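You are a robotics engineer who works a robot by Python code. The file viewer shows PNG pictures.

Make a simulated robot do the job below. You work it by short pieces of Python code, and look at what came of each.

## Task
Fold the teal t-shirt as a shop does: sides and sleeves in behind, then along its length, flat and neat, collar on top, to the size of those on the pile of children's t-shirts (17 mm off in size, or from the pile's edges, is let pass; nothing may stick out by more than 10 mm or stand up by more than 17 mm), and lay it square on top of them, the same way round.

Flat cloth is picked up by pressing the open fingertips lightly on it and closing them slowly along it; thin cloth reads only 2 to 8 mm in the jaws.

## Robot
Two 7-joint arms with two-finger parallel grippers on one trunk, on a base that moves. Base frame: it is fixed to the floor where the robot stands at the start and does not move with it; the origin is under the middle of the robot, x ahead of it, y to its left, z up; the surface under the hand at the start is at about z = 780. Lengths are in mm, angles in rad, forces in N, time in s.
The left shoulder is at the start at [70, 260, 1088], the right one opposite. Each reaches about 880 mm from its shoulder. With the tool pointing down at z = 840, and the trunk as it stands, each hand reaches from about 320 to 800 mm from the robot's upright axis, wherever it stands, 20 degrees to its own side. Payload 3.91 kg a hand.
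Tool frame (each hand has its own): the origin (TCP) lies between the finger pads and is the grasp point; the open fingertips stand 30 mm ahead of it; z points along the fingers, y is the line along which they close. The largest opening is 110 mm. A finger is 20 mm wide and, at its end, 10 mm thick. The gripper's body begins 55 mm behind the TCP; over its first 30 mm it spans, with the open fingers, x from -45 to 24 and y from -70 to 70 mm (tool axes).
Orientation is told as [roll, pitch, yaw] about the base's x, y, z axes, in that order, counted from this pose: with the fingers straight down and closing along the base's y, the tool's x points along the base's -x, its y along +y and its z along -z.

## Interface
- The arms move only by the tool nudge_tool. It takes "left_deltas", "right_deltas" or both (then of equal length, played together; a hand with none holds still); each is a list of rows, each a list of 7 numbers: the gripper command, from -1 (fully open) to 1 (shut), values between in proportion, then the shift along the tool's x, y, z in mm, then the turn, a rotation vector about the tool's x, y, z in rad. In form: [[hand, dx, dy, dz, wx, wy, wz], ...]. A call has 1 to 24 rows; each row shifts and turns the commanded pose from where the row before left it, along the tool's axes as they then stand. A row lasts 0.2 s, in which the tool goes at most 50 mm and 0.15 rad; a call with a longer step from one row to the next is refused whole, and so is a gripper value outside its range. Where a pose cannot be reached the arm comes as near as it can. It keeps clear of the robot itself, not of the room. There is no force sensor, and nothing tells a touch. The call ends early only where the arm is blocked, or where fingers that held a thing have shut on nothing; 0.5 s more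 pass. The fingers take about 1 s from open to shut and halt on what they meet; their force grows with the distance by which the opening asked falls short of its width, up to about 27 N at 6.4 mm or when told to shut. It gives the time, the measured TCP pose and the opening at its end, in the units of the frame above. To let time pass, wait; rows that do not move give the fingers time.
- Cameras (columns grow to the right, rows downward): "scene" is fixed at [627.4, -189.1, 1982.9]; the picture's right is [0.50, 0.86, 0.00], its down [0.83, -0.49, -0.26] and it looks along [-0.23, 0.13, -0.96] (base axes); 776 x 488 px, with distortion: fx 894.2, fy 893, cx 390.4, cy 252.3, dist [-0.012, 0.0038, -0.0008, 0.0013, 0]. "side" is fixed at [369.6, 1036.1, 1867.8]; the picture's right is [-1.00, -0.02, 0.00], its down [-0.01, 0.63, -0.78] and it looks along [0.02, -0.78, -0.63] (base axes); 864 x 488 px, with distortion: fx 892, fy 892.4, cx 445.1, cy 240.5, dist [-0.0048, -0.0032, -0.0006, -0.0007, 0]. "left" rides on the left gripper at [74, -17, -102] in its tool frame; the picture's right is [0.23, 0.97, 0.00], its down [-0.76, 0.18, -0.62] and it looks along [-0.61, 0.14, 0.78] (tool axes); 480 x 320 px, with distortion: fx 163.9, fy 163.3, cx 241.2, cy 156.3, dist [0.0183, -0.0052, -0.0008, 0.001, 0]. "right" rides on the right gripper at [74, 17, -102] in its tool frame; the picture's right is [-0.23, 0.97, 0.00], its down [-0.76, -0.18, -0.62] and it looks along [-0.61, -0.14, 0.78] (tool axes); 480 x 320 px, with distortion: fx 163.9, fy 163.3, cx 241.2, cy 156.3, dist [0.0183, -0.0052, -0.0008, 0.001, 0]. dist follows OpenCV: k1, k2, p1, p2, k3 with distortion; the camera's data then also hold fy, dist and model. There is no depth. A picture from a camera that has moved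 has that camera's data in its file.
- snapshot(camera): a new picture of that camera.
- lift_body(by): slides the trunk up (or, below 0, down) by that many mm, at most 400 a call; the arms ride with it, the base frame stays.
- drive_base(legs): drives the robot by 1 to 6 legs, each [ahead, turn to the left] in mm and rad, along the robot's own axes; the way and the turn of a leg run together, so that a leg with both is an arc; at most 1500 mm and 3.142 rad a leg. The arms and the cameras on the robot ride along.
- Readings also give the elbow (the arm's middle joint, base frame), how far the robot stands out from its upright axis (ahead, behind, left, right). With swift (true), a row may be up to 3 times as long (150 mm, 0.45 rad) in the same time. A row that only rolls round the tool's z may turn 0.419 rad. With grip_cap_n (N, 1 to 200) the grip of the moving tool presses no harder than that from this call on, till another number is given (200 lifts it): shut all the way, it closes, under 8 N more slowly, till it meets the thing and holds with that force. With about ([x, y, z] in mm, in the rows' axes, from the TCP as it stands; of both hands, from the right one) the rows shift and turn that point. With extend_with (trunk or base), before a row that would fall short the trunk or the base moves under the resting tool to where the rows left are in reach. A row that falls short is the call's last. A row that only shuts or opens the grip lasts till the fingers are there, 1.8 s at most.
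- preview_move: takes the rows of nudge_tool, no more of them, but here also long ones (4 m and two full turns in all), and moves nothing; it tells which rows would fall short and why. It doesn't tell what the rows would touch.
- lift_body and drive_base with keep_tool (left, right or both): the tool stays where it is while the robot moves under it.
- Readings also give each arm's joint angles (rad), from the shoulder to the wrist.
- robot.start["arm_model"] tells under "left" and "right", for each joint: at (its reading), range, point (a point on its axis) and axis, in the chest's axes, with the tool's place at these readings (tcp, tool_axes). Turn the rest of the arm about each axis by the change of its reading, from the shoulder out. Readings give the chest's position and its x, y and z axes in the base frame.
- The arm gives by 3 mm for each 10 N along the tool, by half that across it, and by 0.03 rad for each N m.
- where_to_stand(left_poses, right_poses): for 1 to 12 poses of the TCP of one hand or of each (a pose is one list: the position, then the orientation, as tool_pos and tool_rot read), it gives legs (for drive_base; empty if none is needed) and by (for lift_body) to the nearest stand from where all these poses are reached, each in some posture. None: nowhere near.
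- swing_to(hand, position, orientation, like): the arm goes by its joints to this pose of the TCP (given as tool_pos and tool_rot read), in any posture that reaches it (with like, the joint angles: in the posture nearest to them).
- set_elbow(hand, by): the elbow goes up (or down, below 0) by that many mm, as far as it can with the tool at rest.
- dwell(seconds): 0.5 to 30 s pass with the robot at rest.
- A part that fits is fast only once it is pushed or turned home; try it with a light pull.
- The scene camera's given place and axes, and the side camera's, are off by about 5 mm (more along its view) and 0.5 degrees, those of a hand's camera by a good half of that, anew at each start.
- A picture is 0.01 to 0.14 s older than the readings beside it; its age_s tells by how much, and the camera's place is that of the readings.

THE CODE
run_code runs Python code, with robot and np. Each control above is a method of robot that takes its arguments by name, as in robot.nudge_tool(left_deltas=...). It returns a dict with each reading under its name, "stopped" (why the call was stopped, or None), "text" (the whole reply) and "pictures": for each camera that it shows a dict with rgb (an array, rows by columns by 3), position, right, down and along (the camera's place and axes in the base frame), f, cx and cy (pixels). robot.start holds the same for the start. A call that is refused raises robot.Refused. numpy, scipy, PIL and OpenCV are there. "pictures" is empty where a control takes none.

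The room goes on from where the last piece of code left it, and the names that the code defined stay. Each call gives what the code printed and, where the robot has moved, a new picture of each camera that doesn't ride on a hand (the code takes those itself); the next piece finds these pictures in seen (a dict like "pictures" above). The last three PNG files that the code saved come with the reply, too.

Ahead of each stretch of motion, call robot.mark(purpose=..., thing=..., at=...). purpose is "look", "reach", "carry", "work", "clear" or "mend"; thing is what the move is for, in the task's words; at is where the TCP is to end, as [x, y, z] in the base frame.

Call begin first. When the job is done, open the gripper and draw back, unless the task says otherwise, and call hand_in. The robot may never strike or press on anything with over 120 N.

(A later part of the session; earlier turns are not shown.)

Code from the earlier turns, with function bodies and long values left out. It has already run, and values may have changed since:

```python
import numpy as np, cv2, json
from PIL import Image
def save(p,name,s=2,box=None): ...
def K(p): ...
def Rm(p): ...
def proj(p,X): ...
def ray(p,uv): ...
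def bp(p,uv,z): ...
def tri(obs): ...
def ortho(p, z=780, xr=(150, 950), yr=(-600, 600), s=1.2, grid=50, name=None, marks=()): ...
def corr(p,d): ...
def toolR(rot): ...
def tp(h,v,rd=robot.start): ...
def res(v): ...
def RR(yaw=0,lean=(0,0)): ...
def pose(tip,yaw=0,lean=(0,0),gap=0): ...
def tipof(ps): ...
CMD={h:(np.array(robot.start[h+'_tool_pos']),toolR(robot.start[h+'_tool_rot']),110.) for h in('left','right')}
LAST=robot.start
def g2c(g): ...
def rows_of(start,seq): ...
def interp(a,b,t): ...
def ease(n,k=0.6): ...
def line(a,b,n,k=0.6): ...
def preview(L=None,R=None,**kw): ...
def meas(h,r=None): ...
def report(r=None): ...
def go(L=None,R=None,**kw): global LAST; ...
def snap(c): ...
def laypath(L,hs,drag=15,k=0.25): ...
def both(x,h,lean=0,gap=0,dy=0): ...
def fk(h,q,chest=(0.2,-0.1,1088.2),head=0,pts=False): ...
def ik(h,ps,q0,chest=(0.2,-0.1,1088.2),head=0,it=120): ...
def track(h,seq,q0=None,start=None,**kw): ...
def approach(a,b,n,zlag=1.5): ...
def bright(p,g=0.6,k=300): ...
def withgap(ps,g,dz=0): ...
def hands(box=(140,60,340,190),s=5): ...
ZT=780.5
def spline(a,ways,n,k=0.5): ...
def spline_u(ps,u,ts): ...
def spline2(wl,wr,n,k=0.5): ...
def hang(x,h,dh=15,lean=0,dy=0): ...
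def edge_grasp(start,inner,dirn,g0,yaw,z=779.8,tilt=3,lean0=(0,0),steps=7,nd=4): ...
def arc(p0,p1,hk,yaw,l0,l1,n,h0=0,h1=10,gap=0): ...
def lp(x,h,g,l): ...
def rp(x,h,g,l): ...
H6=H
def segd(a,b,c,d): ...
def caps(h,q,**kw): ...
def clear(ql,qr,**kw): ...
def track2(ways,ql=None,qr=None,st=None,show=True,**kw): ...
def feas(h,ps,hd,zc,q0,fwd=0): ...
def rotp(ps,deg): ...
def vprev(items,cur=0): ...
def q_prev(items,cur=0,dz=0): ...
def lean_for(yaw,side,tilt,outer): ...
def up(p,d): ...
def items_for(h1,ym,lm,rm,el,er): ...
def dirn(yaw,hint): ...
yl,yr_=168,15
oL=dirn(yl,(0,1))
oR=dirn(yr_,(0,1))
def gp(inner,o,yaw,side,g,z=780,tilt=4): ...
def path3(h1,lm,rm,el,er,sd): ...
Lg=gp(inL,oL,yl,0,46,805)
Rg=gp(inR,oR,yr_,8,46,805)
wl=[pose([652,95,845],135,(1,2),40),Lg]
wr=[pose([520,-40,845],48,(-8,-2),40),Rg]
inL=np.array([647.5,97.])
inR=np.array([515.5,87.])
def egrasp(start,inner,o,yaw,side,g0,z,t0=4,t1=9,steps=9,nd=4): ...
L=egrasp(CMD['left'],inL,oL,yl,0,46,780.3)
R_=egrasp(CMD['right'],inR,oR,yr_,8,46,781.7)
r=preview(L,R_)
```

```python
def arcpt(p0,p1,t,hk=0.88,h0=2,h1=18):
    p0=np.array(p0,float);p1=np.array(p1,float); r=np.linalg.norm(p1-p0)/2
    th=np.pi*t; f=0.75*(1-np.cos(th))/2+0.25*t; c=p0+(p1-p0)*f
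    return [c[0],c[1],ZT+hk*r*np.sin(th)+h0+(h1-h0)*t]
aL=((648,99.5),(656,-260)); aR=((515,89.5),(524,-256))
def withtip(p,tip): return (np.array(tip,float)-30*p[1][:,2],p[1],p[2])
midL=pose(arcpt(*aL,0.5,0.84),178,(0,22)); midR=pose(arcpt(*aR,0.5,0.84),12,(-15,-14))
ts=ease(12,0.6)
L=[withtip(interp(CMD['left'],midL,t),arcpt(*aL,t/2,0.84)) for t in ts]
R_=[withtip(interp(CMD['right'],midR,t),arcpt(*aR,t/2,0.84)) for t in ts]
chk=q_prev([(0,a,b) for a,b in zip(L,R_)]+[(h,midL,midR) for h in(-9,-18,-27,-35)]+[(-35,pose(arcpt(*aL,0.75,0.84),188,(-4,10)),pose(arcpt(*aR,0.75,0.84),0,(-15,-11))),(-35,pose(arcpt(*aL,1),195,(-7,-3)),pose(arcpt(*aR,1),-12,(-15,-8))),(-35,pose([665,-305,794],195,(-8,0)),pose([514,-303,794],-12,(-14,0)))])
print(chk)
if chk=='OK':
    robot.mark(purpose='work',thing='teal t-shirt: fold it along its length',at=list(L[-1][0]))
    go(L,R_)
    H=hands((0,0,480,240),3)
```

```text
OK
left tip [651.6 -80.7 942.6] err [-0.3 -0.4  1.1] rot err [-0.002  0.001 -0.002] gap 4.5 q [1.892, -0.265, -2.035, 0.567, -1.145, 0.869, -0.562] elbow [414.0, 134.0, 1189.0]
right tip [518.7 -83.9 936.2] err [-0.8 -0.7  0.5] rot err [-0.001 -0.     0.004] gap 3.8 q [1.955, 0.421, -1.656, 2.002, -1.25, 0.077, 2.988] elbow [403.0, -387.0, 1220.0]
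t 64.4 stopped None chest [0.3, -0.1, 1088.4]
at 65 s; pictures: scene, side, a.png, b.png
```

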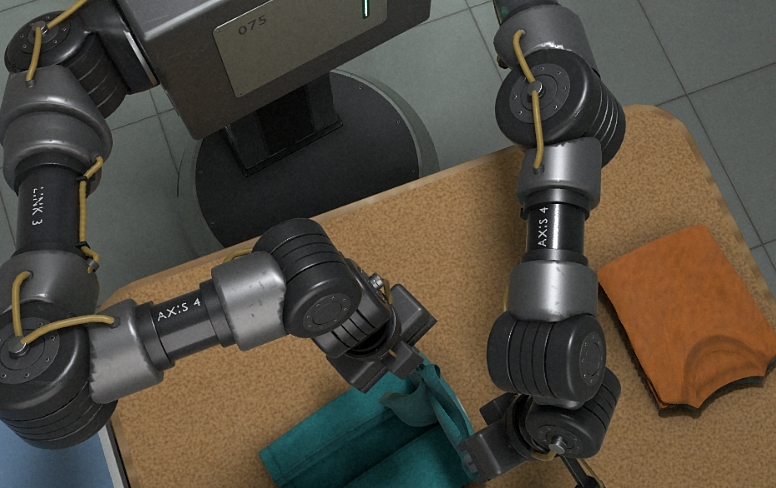

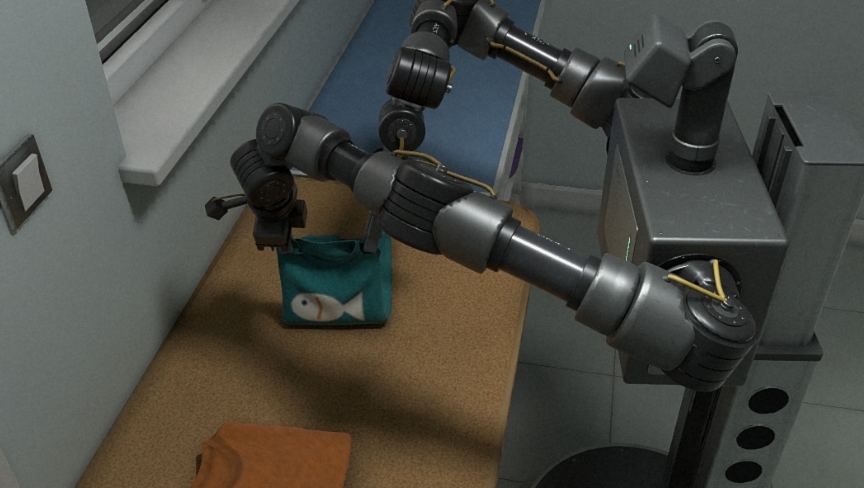

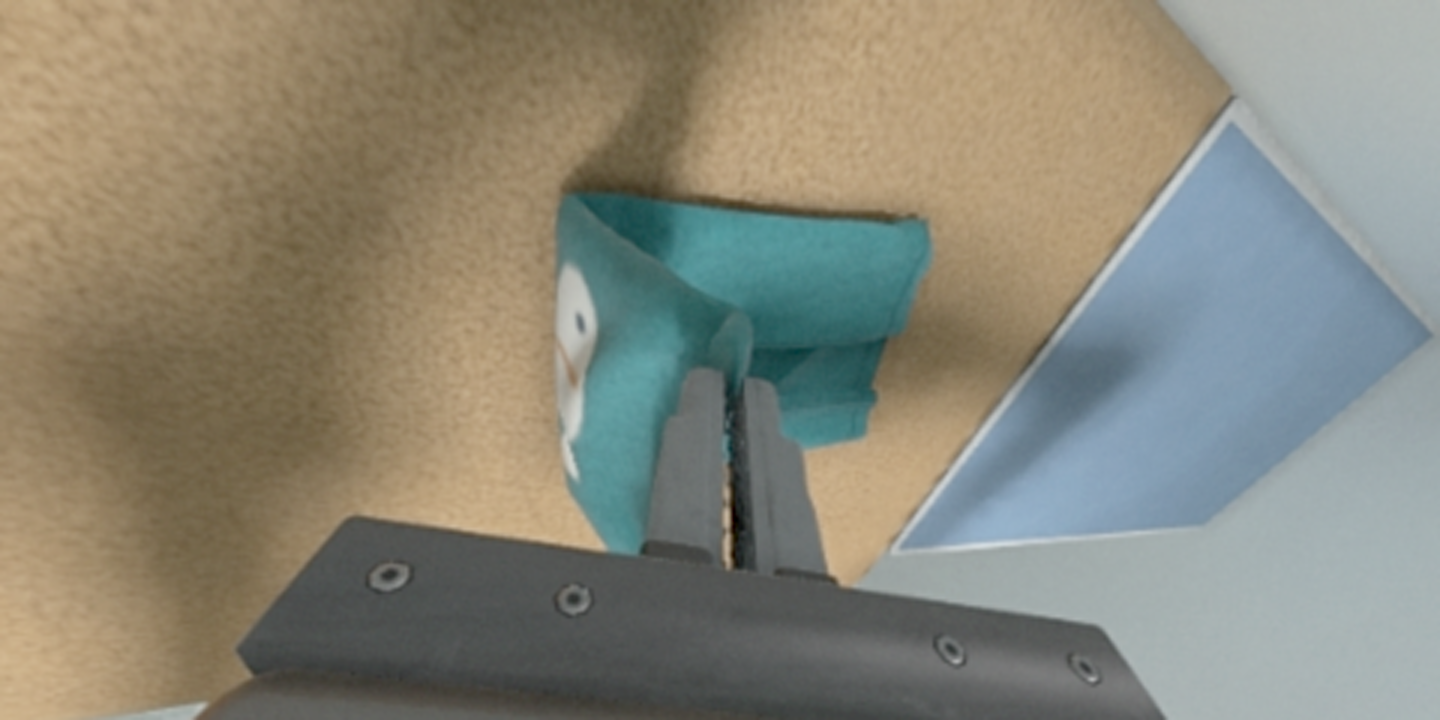

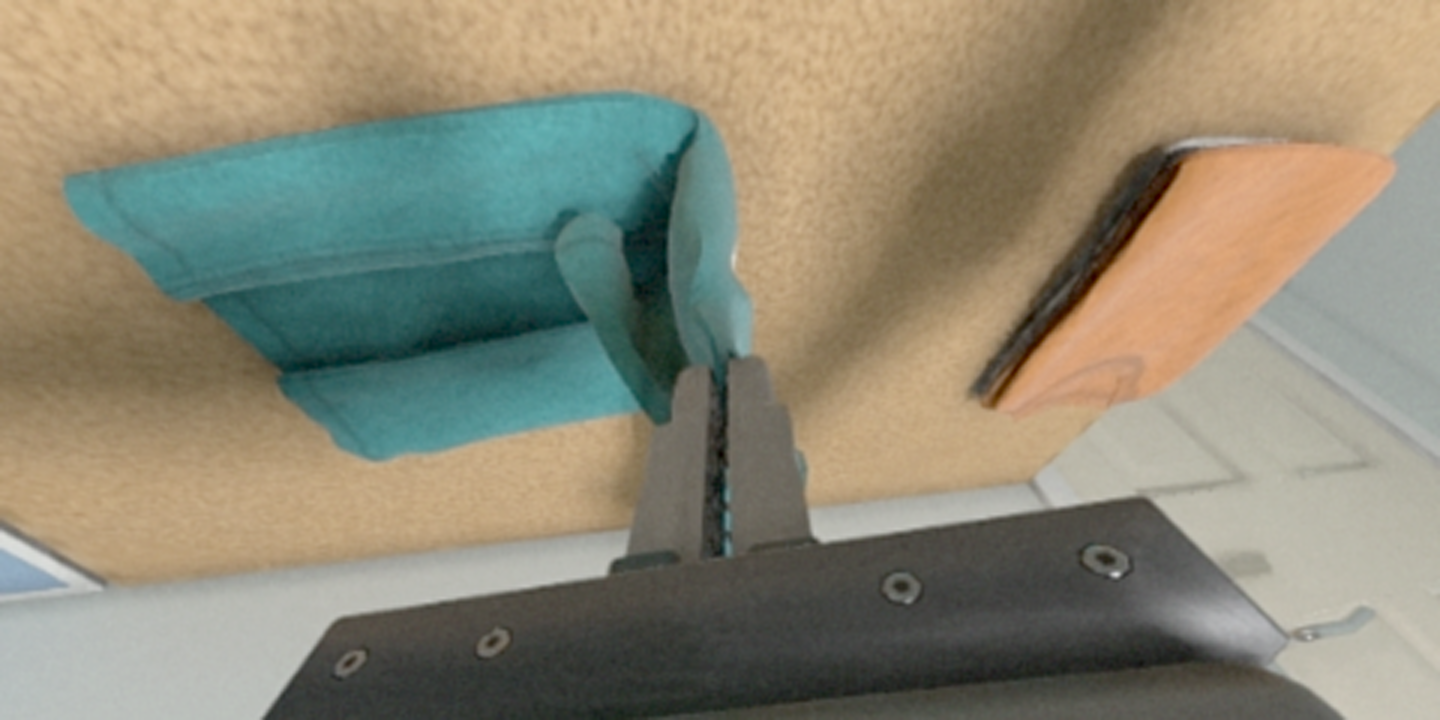

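```python
S=snap('scene'); Sd=snap('side'); H={c:snap(c) for c in('left','right')}
save(bright(S),'a.png',7,(340,340,500,488)); save(bright(H['right']),'b.png',9,(160,20,280,160)); save(bright(Sd),'c.png',7,(260,210,410,340))
```

```text
at 67 s; pictures: a.png, b.png, c.png
```

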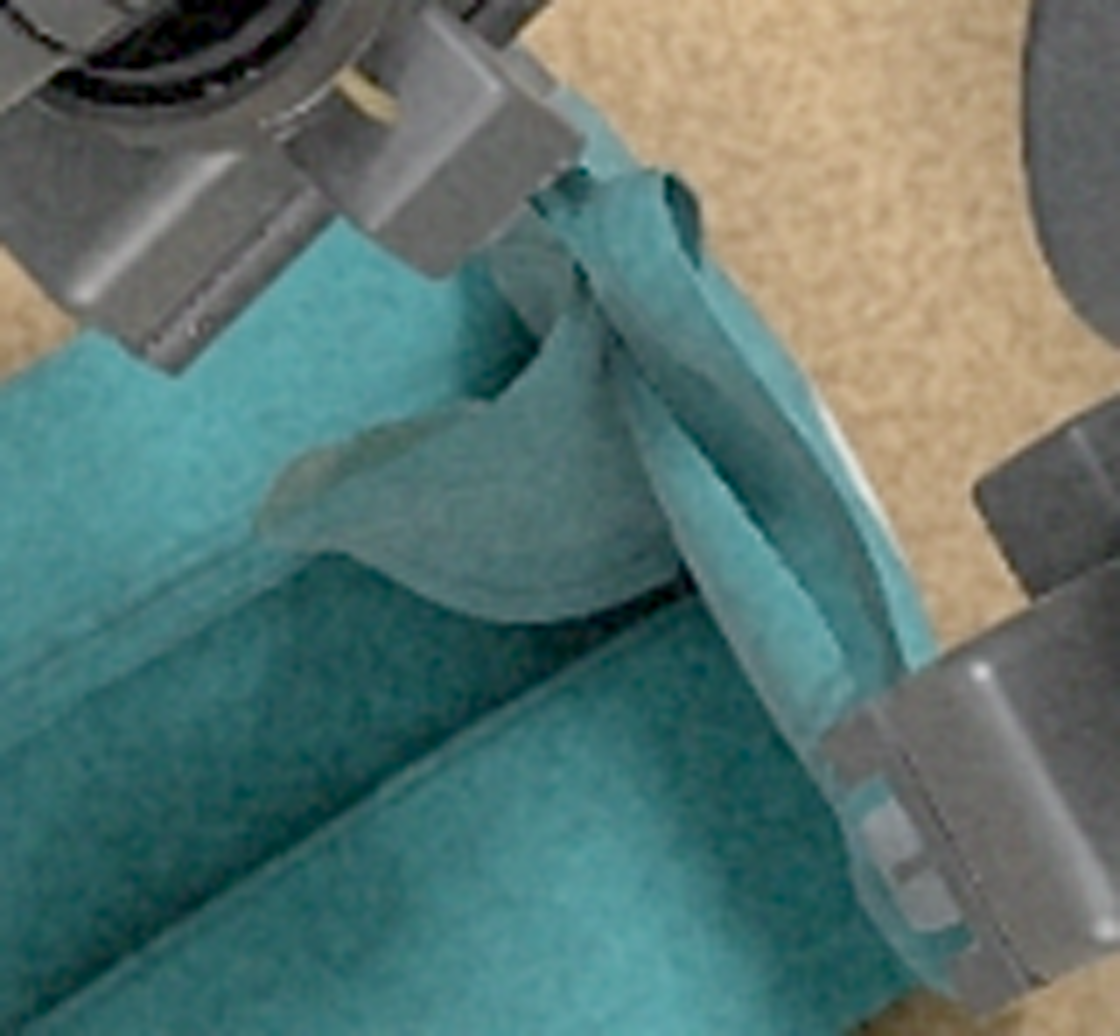

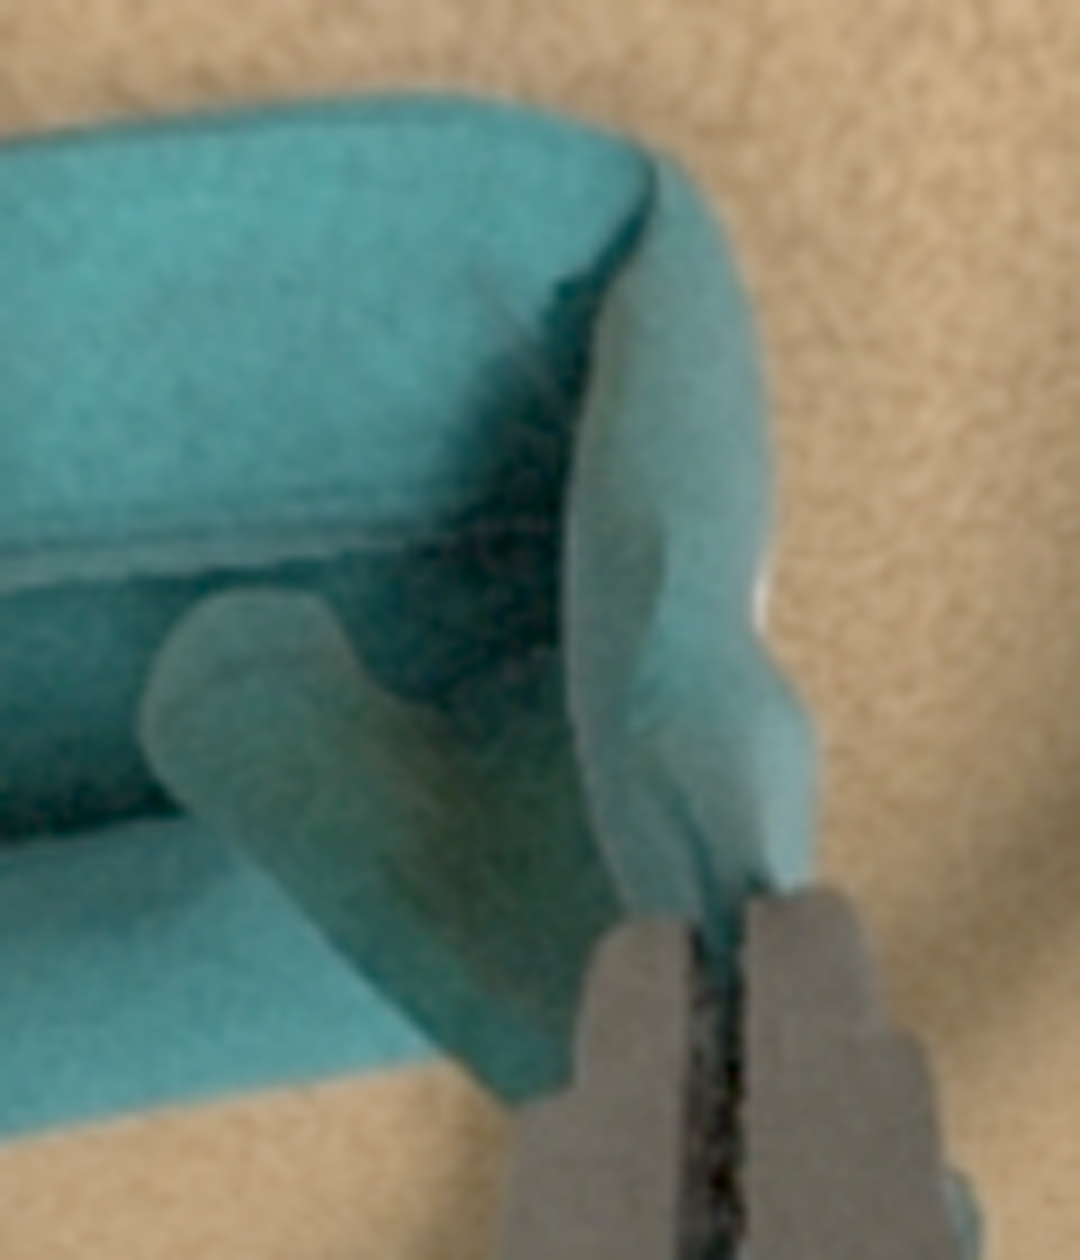

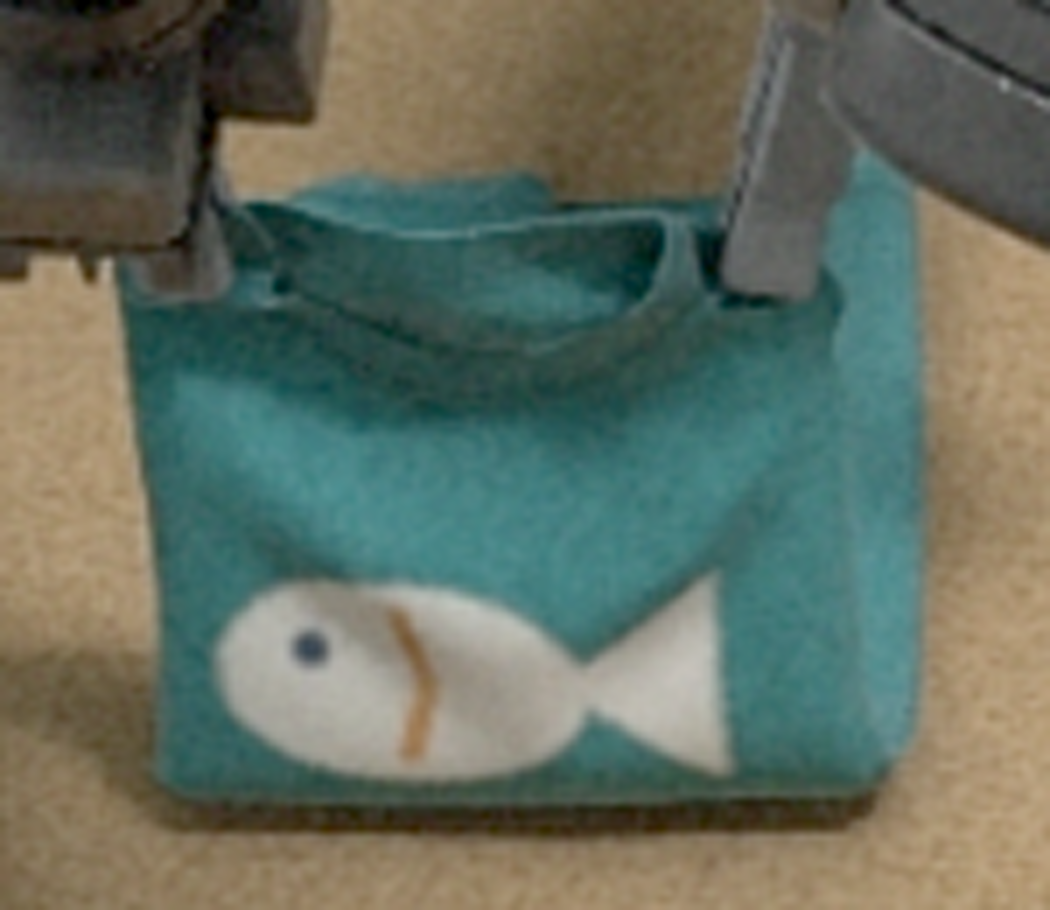

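```python
def sc(u,v): return (340+u/7-.5,340+v/7-.5)
def rc(u,v): return (160+u/9-.5,20+v/9-.5)
for nm,a,bs in [('tip',sc(258,520),[rc(145,720),rc(200,600),rc(320,598)]),('top-edge notch',sc(490,400),[rc(420,705),rc(320,598)]),('cuff mid',sc(520,622),[rc(400,1010),rc(510,1100)])]:
    for b in bs:
        X,e=tri([(S,a),(H['right'],b)]); print(nm,X.round(),np.round(e,1))
im=bright(H['right'])['rgb']; im=cv2.resize(im[20:160,160:280],None,fx=8,fy=8,interpolation=cv2.INTER_CUBIC)
for a,col in ((sc(258,520),(255,0,0)),(sc(490,400),(255,255,0)),(sc(520,622),(0,0,255)),(sc(690,580),(255,0,255)),(sc(350,445),(255,255,255))):
    for z in range(790,941,15):
        uv=proj(H['right'],bp(S,[a],z))[0]; c=(int((uv[0]+.5-160)*8),int((uv[1]+.5-20)*8))
        cv2.circle(im,c,3,col,-1); cv2.putText(im,str(z),c,0,0.35,col,1)
    print(bp(S,[a],800).round(),bp(S,[a],900).round())
Image.fromarray(im).save('b.png')
```

```text
tip [ 541. -147.  841.] [1.7 1.7]
tip [ 540. -142.  812.] [2.2 2.2]
tip [ 541. -133.  812.] [11.2 11.2]
top-edge notch [ 544. -104.  842.] [5.8 5.8]
top-edge notch [ 541. -109.  820.] [12.7 12.7]
cuff mid [ 582. -119.  865.] [3.2 3.2]
cuff mid [ 583. -112.  886.] [4.5 4.5]
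[[ 539. -144.  800.]] [[ 546. -147.  900.]]
[[542. -95. 800.]] [[ 549. -103.  900.]]
[[ 579. -111.  800.]] [[ 584. -118.  900.]]
[[589. -80. 800.]] [[592. -89. 900.]]
[[ 535. -122.  800.]] [[ 543. -127.  900.]]
at 67 s; pictures: b.png
```

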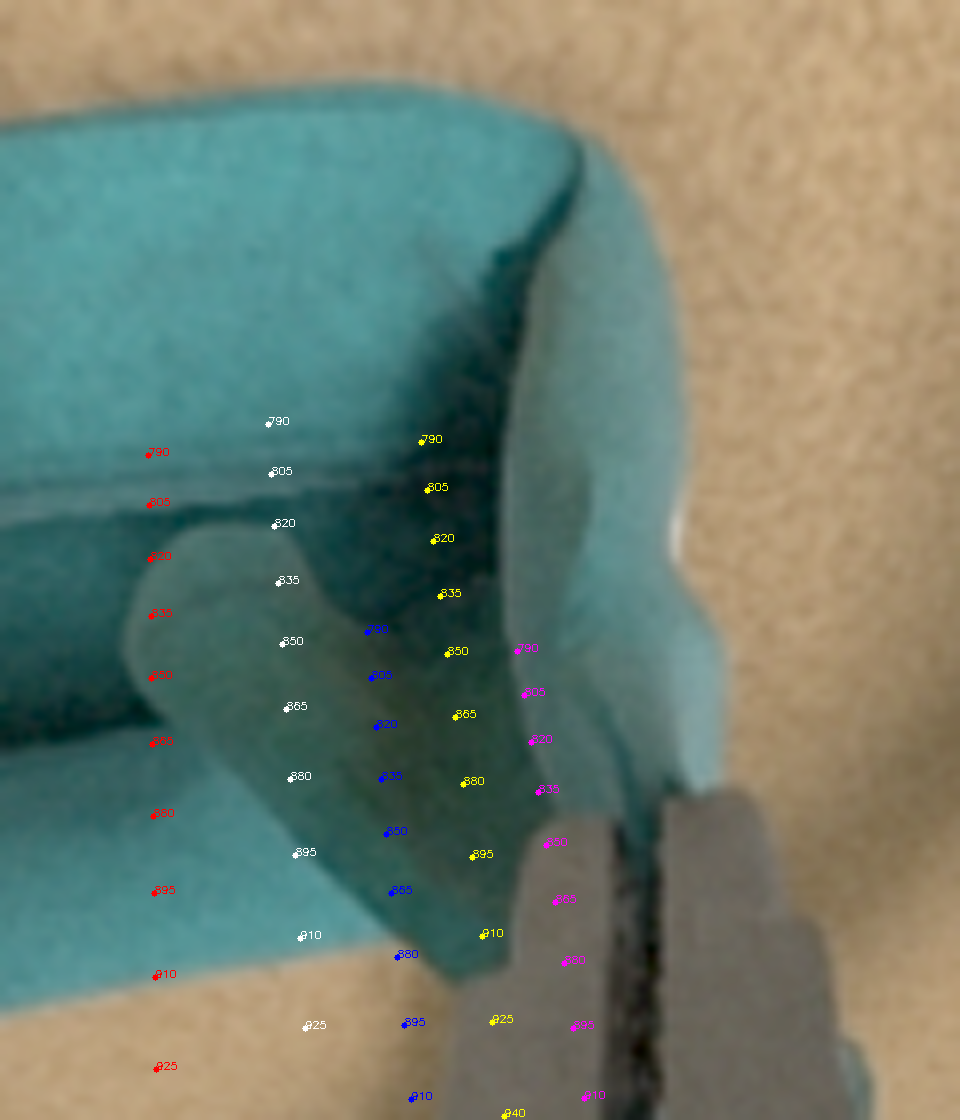

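```python
bL=pose([649,72,ZT+78],170,(0,12)); bR=pose([516,64,ZT+76],17,(-11,0))
wl=[pose(arcpt(*aL,0.33,0.82),175,(0,18)),bL]; wr=[pose(arcpt(*aR,0.33,0.82),15,(-13,-7)),bR]
L,R_=spline2(wl,wr,11,0.7)
r=preview(L,R_)
if 'every row is in reach' in r['text']:
    robot.mark(purpose='mend',thing='teal t-shirt: let the sleeve fall flat again',at=list(L[-1][0]))
    go(L,R_)
    H=hands((0,0,480,240),3); S=snap('scene'); save(bright(S),'c.png',5,(380,280,620,488))
```

```text
every row is in reach
left tip [648.9  71.3 858.4] err [-0.1 -0.7 -0. ] rot err [ 0.002 -0.001  0.   ] gap 4.2 q [1.824, 0.084, -1.97, 1.014, -1.19, 0.531, -0.738] elbow [440.0, 263.0, 1171.0]
right tip [515.1  64.  857.6] err [-1.1 -0.2  1.1] rot err [ 0.006 -0.005 -0.001] gap 3.8 q [1.92, -0.176, -1.855, 1.515, -1.262, 0.166, 2.974] elbow [418.0, -164.0, 1205.0]
t 70.0 stopped None chest [0.3, 0.1, 1087.9]
at 70 s; pictures: scene, side, a.png, b.png, c.png
```

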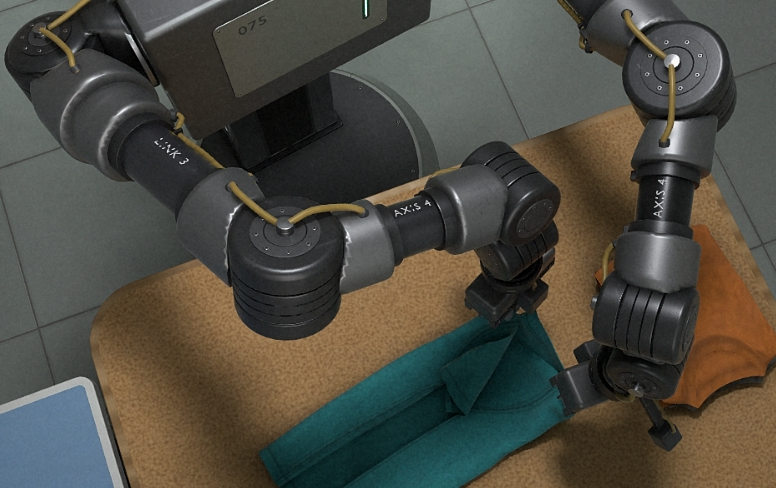

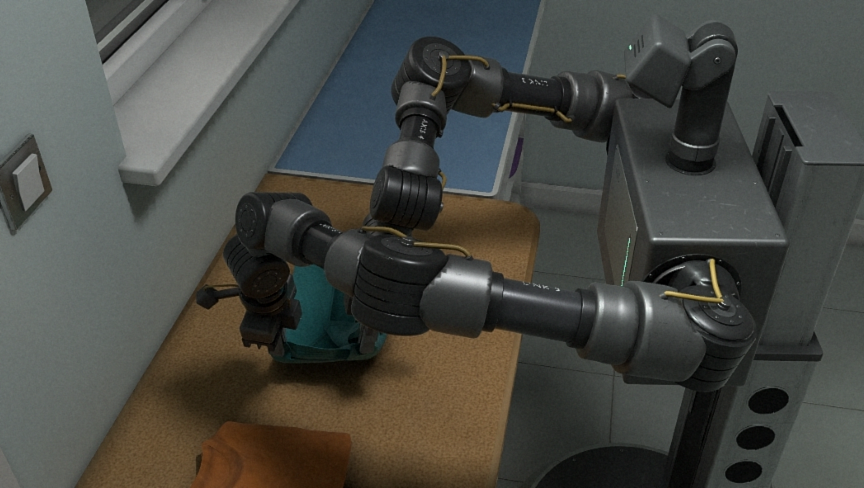

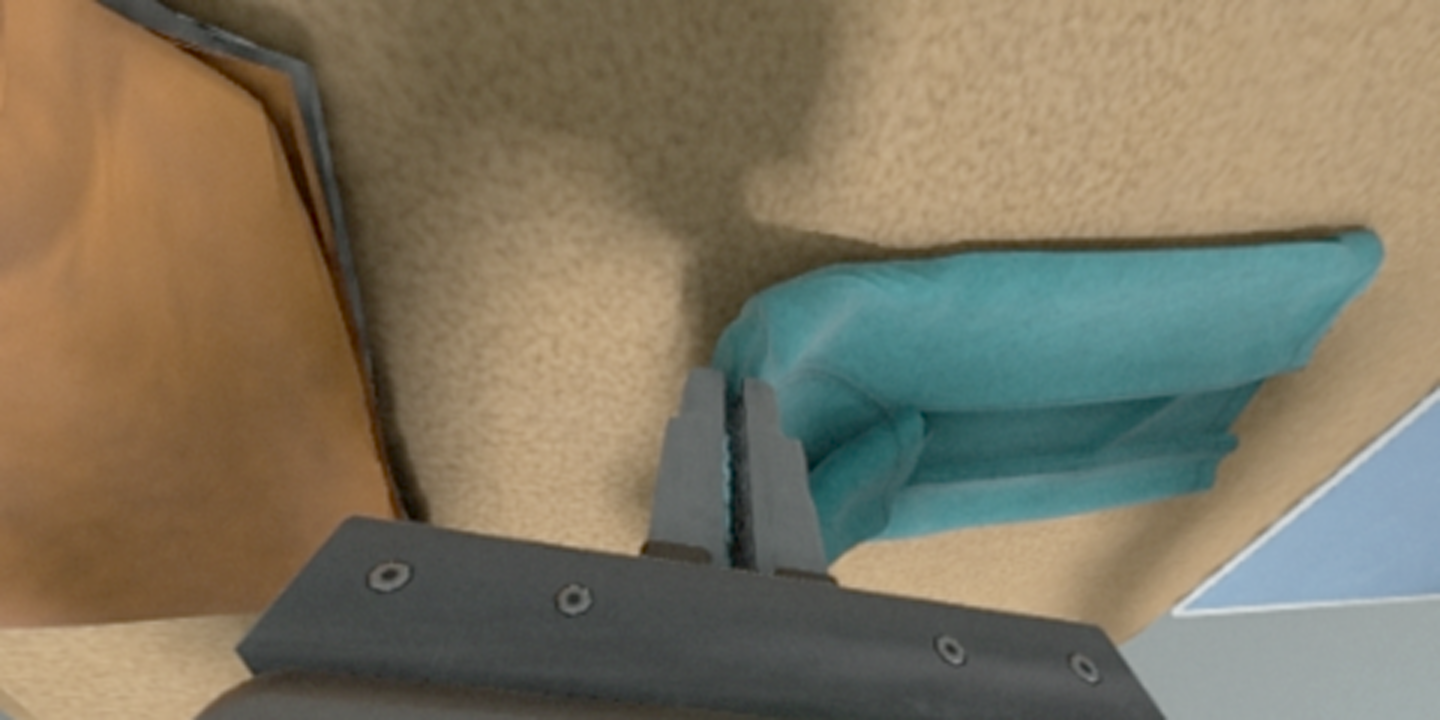

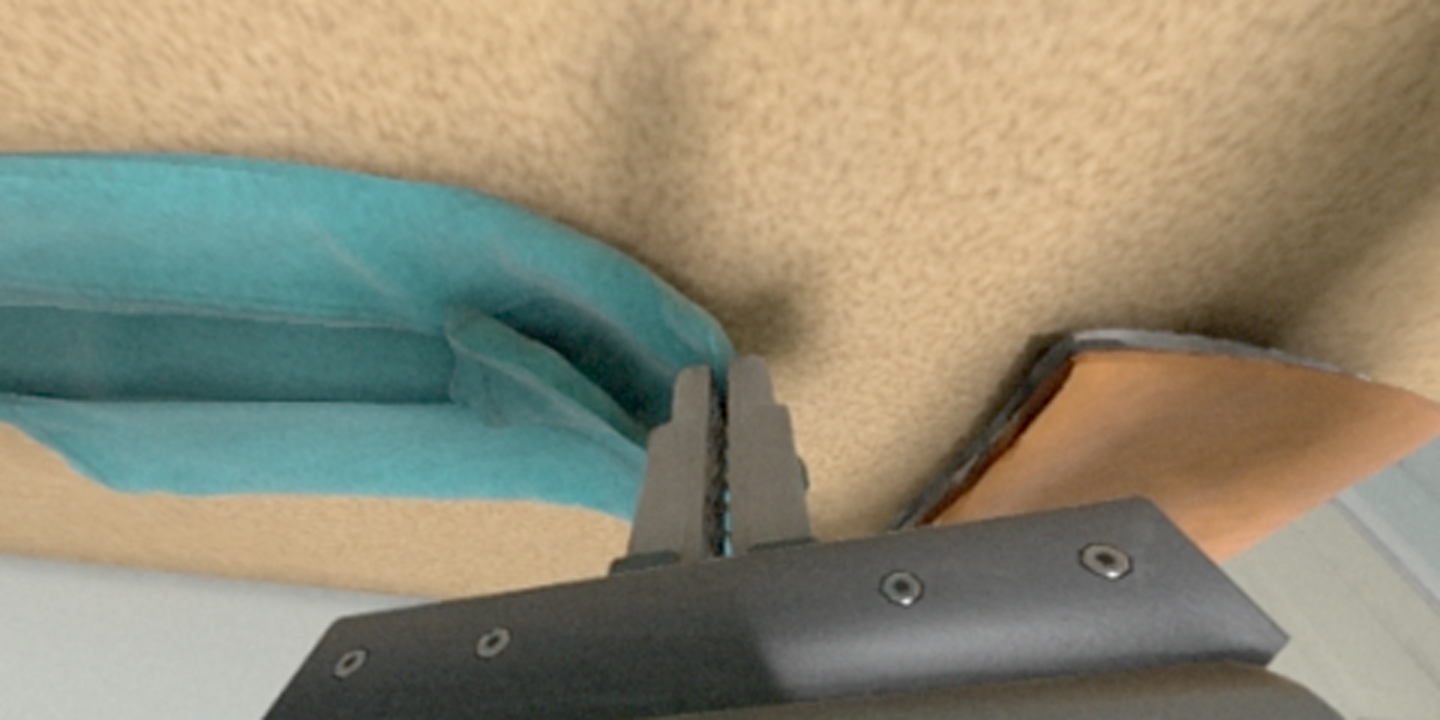

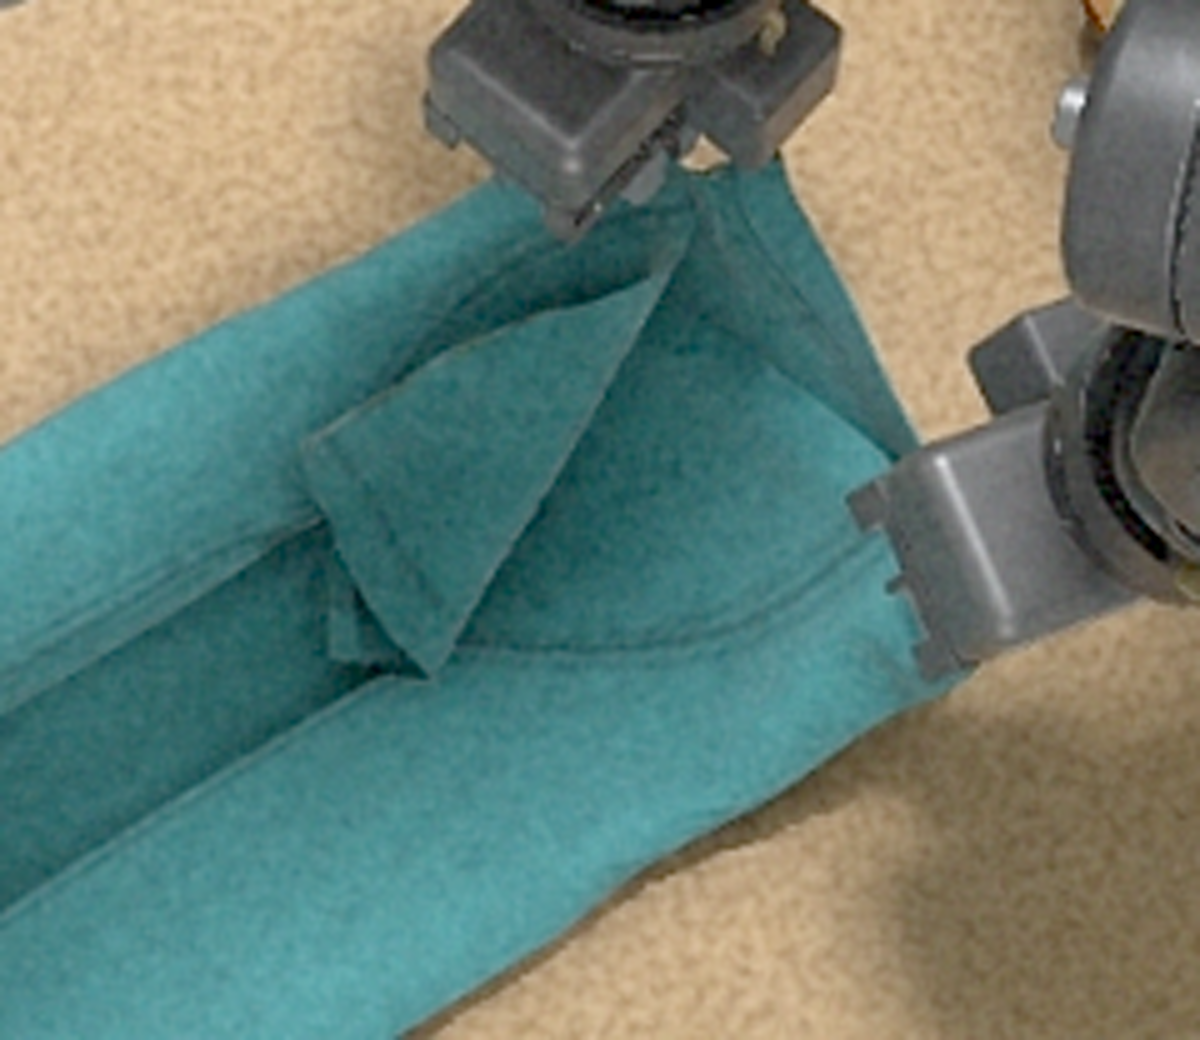

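```python
print('tip',tri([(S,(440.5,368.5)),(H['right'],(452/3,314/3)),(H['left'],(886/3,520/3))]))
print('fold end',tri([(S,(465.5,415.5)),(H['right'],(490/3,425/3)),(H['left'],(920/3,415/3))]))
print('hem flap1 corner',tri([(H6['right'],(625/3,322/3)),(H['left'],(1305/3,365/3))]))
save(bright(H['right']),'a.png',9,(130,70,250,180)); save(bright(H['left']),'b.png',9,(230,80,350,195))
ortho(bright(S),z=790,name='o1.png',xr=(440,740),yr=(-350,200),s=2.5,grid=20)
```

```text
tip (array([529.6103431 , -41.6046474 , 807.60523387]), [1.6348158401348074, 1.7285924178610599, 1.6419242269697087])
fold end (array([596.69416481, -46.39651203, 800.58492081]), [3.1784263411669067, 2.5616350026889187, 1.2843322394301766])
hem flap1 corner (array([ 604.16936794, -297.79608213,  794.53726948]), [2.7004265549110817, 2.7004265549108712])
at 70 s; pictures: a.png, b.png, o1.png
```

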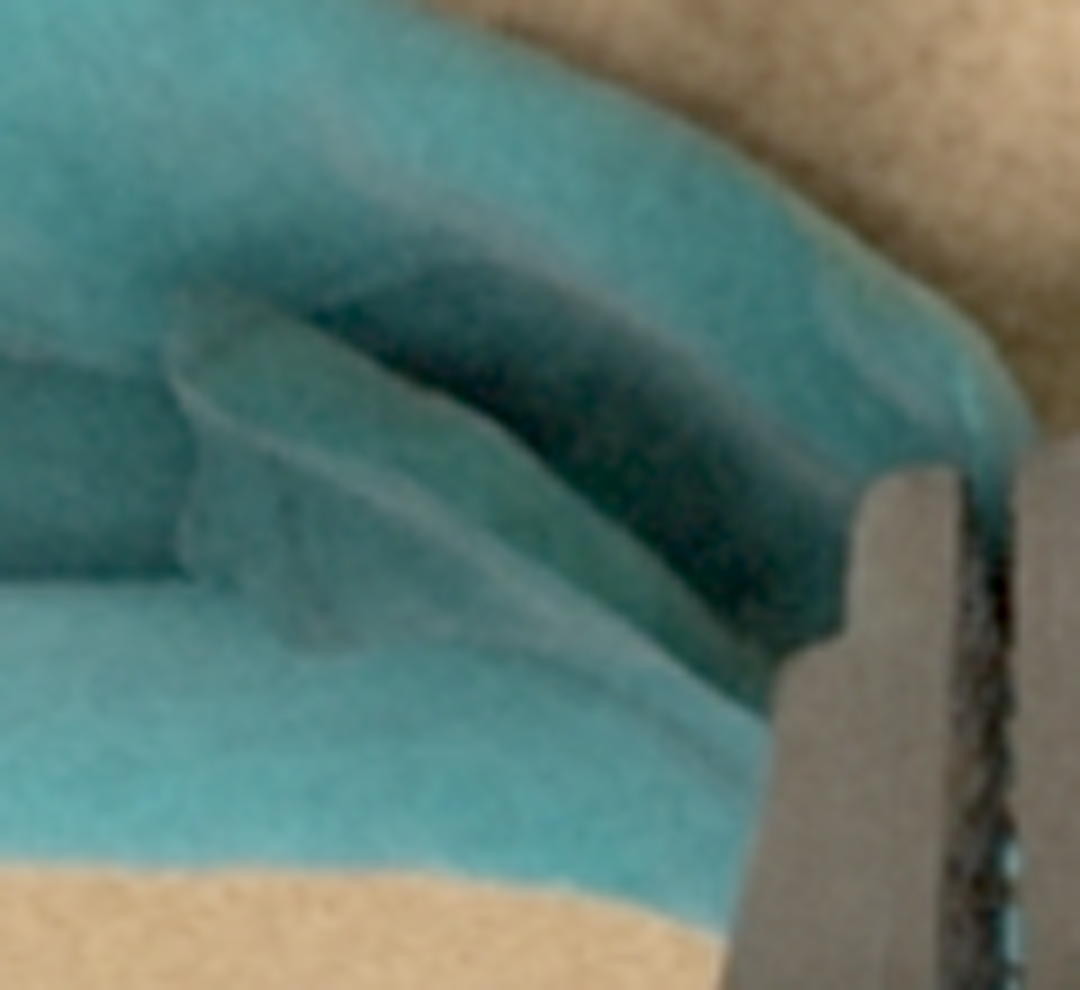

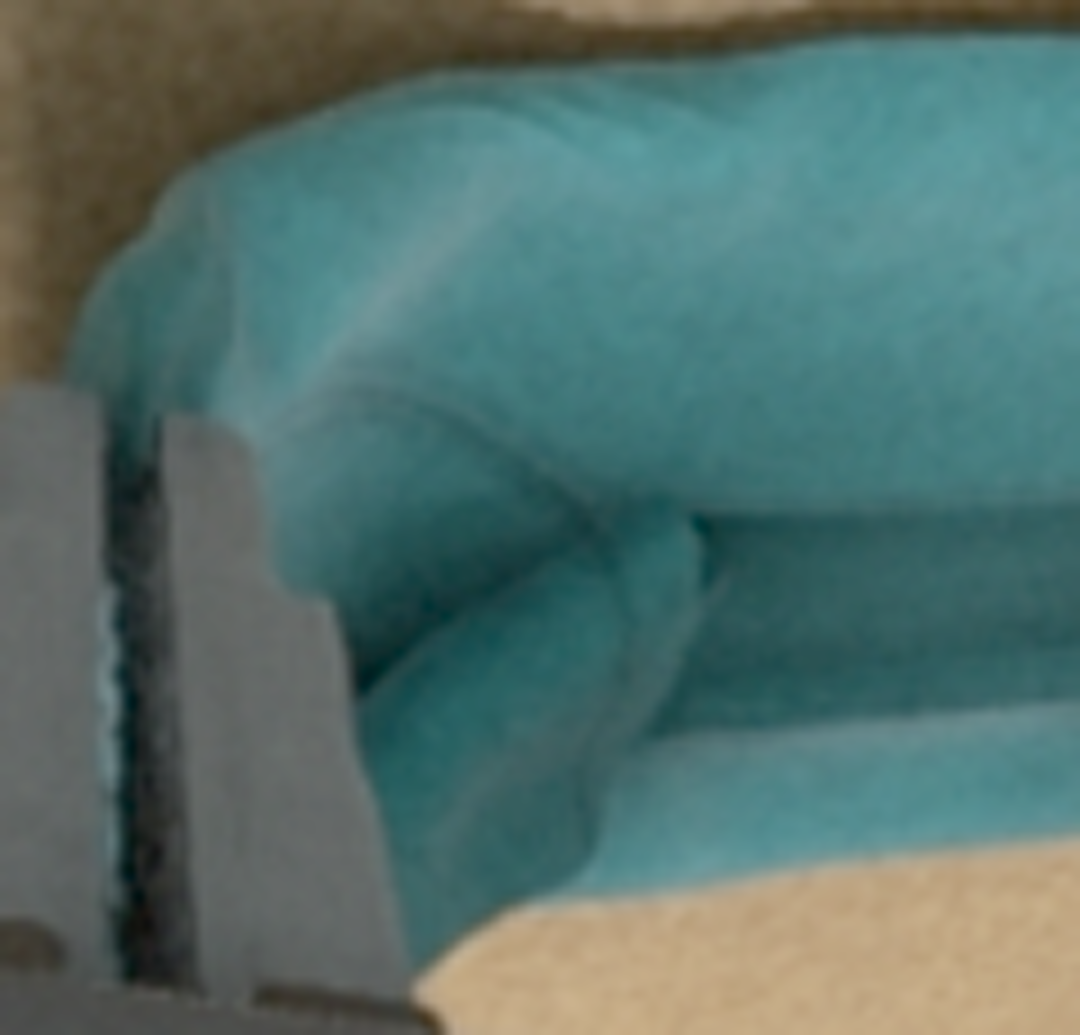

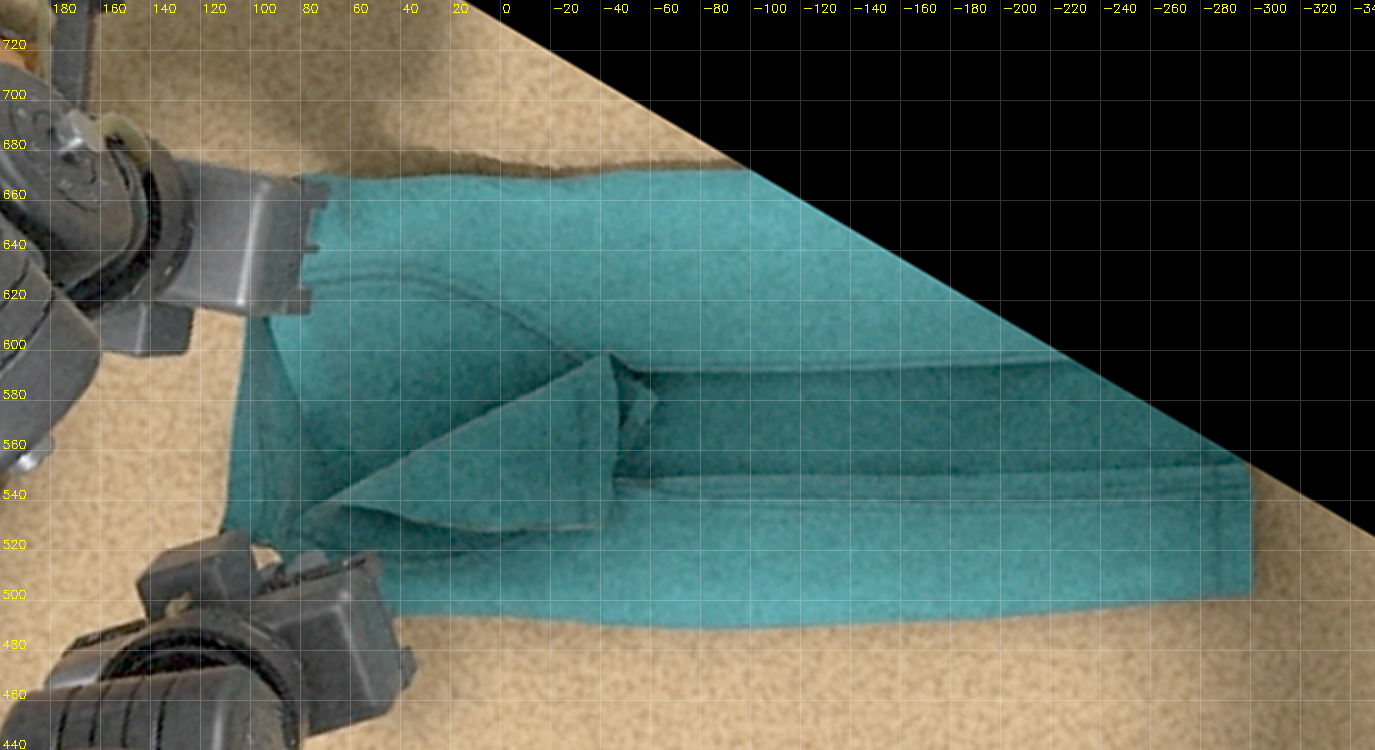

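```python
midL=pose([652,-78,ZT+108],178,(0,22)); midR=pose([519.5,-81,ZT+104],14,(-15,-14))
wl=[pose([650,5,ZT+98],174,(0,17)),midL]; wr=[pose([517.5,0,ZT+95],16,(-13,-7)),midR]
L,R_=spline2(wl,wr,9,0.6)
endL=pose([656,-260,ZT+20],195,(-7,-3)); endR=pose([524,-256,ZT+20],-12,(-15,-8))
chk=q_prev([(0,a,b) for a,b in zip(L,R_)]+[(h,midL,midR) for h in(-9,-18,-27,-35)]+[(-35,pose([654,-185,ZT+80],188,(-4,10)),pose([522,-185,ZT+78],0,(-15,-11))),(-35,endL,endR),(-35,pose([665,-305,794],195,(-8,0)),pose([514,-303,794],-12,(-14,0)))])
print(chk)
if chk=='OK':
    robot.mark(purpose='work',thing='teal t-shirt: fold it along its length',at=list(L[-1][0]))
    go(L,R_)
    H0=hands((0,0,480,240),2)
    if not LAST['stopped']:
        r=robot.drive_base(legs=[[0,float(np.radians(-35))]],keep_tool='both'); LAST=r; print(r['text']); report()
        H=hands((0,0,480,240),3)
```

```text
OK
left tip [651.8 -77.9 889.1] err [-0.1  0.2  0.6] rot err [-0.002  0.003 -0.001] gap 4.2 q [1.796, -0.22, -1.946, 0.632, -1.131, 0.707, -0.571] elbow [426.0, 150.0, 1158.0]
right tip [519.1 -81.3 885. ] err [-0.3 -0.3  0.5] rot err [-0.     0.003  0.002] gap 3.8 q [1.894, 0.408, -1.754, 2.016, -1.161, -0.028, 2.951] elbow [413.0, -383.0, 1196.0]
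t 72.4 stopped None chest [0.3, 0.4, 1087.9]
time_s: 78.1
left_tool_pos: [652.4, -65.4, 916.9]
left_tool_rot: [0.384, 0.012, 3.108]
left_finger_gap: 4.2
left_joint angles: [1.789, 0.902, -1.644, 1.714, -1.262, 0.199, -0.131]
left_elbow: [573.0, 257.0, 1142.0]
right_tool_pos: [511.9, -87.0, 913.8]
right_tool_rot: [0.18, -0.311, 0.22]
right_finger_gap: 3.8
right_joint angles: [1.883, -0.346, -1.747, 1.274, -1.028, 0.251, 2.45]
right_elbow: [270.0, -313.0, 1189.0]
trunk travel left (down, up): [-598.0, 342.0]
robot x, y, heading: [-0.7, -2.1, -0.612]
stands out: [630.0, 280.0, 610.0, 330.0]
chest position: [0.4, -0.0, 1088.0]
chest axes: [[0.8209, -0.5711, -0.0003], [0.5711, 0.8209, -0.0001], [0.0003, -0.0001, 1.0]]
left tip [652.4 -76.6 889.1] err [0.4 1.4 0.6] rot err [-0.     0.001 -0.001] gap 4.2 q [1.789, 0.902, -1.644, 1.714, -1.262, 0.199, -0.131] elbow [573.0, 257.0, 1142.0]
right tip [519.5 -79.8 885.7] err [0.1 1.2 1.2] rot err [0.    0.001 0.004] gap 3.8 q [1.883, -0.346, -1.747, 1.274, -1.028, 0.251, 2.45] elbow [270.0, -313.0, 1189.0]
t 78.1 stopped None chest [0.4, -0.0, 1088.0]
at 78 s; pictures: scene, side, a.png, b.png
```

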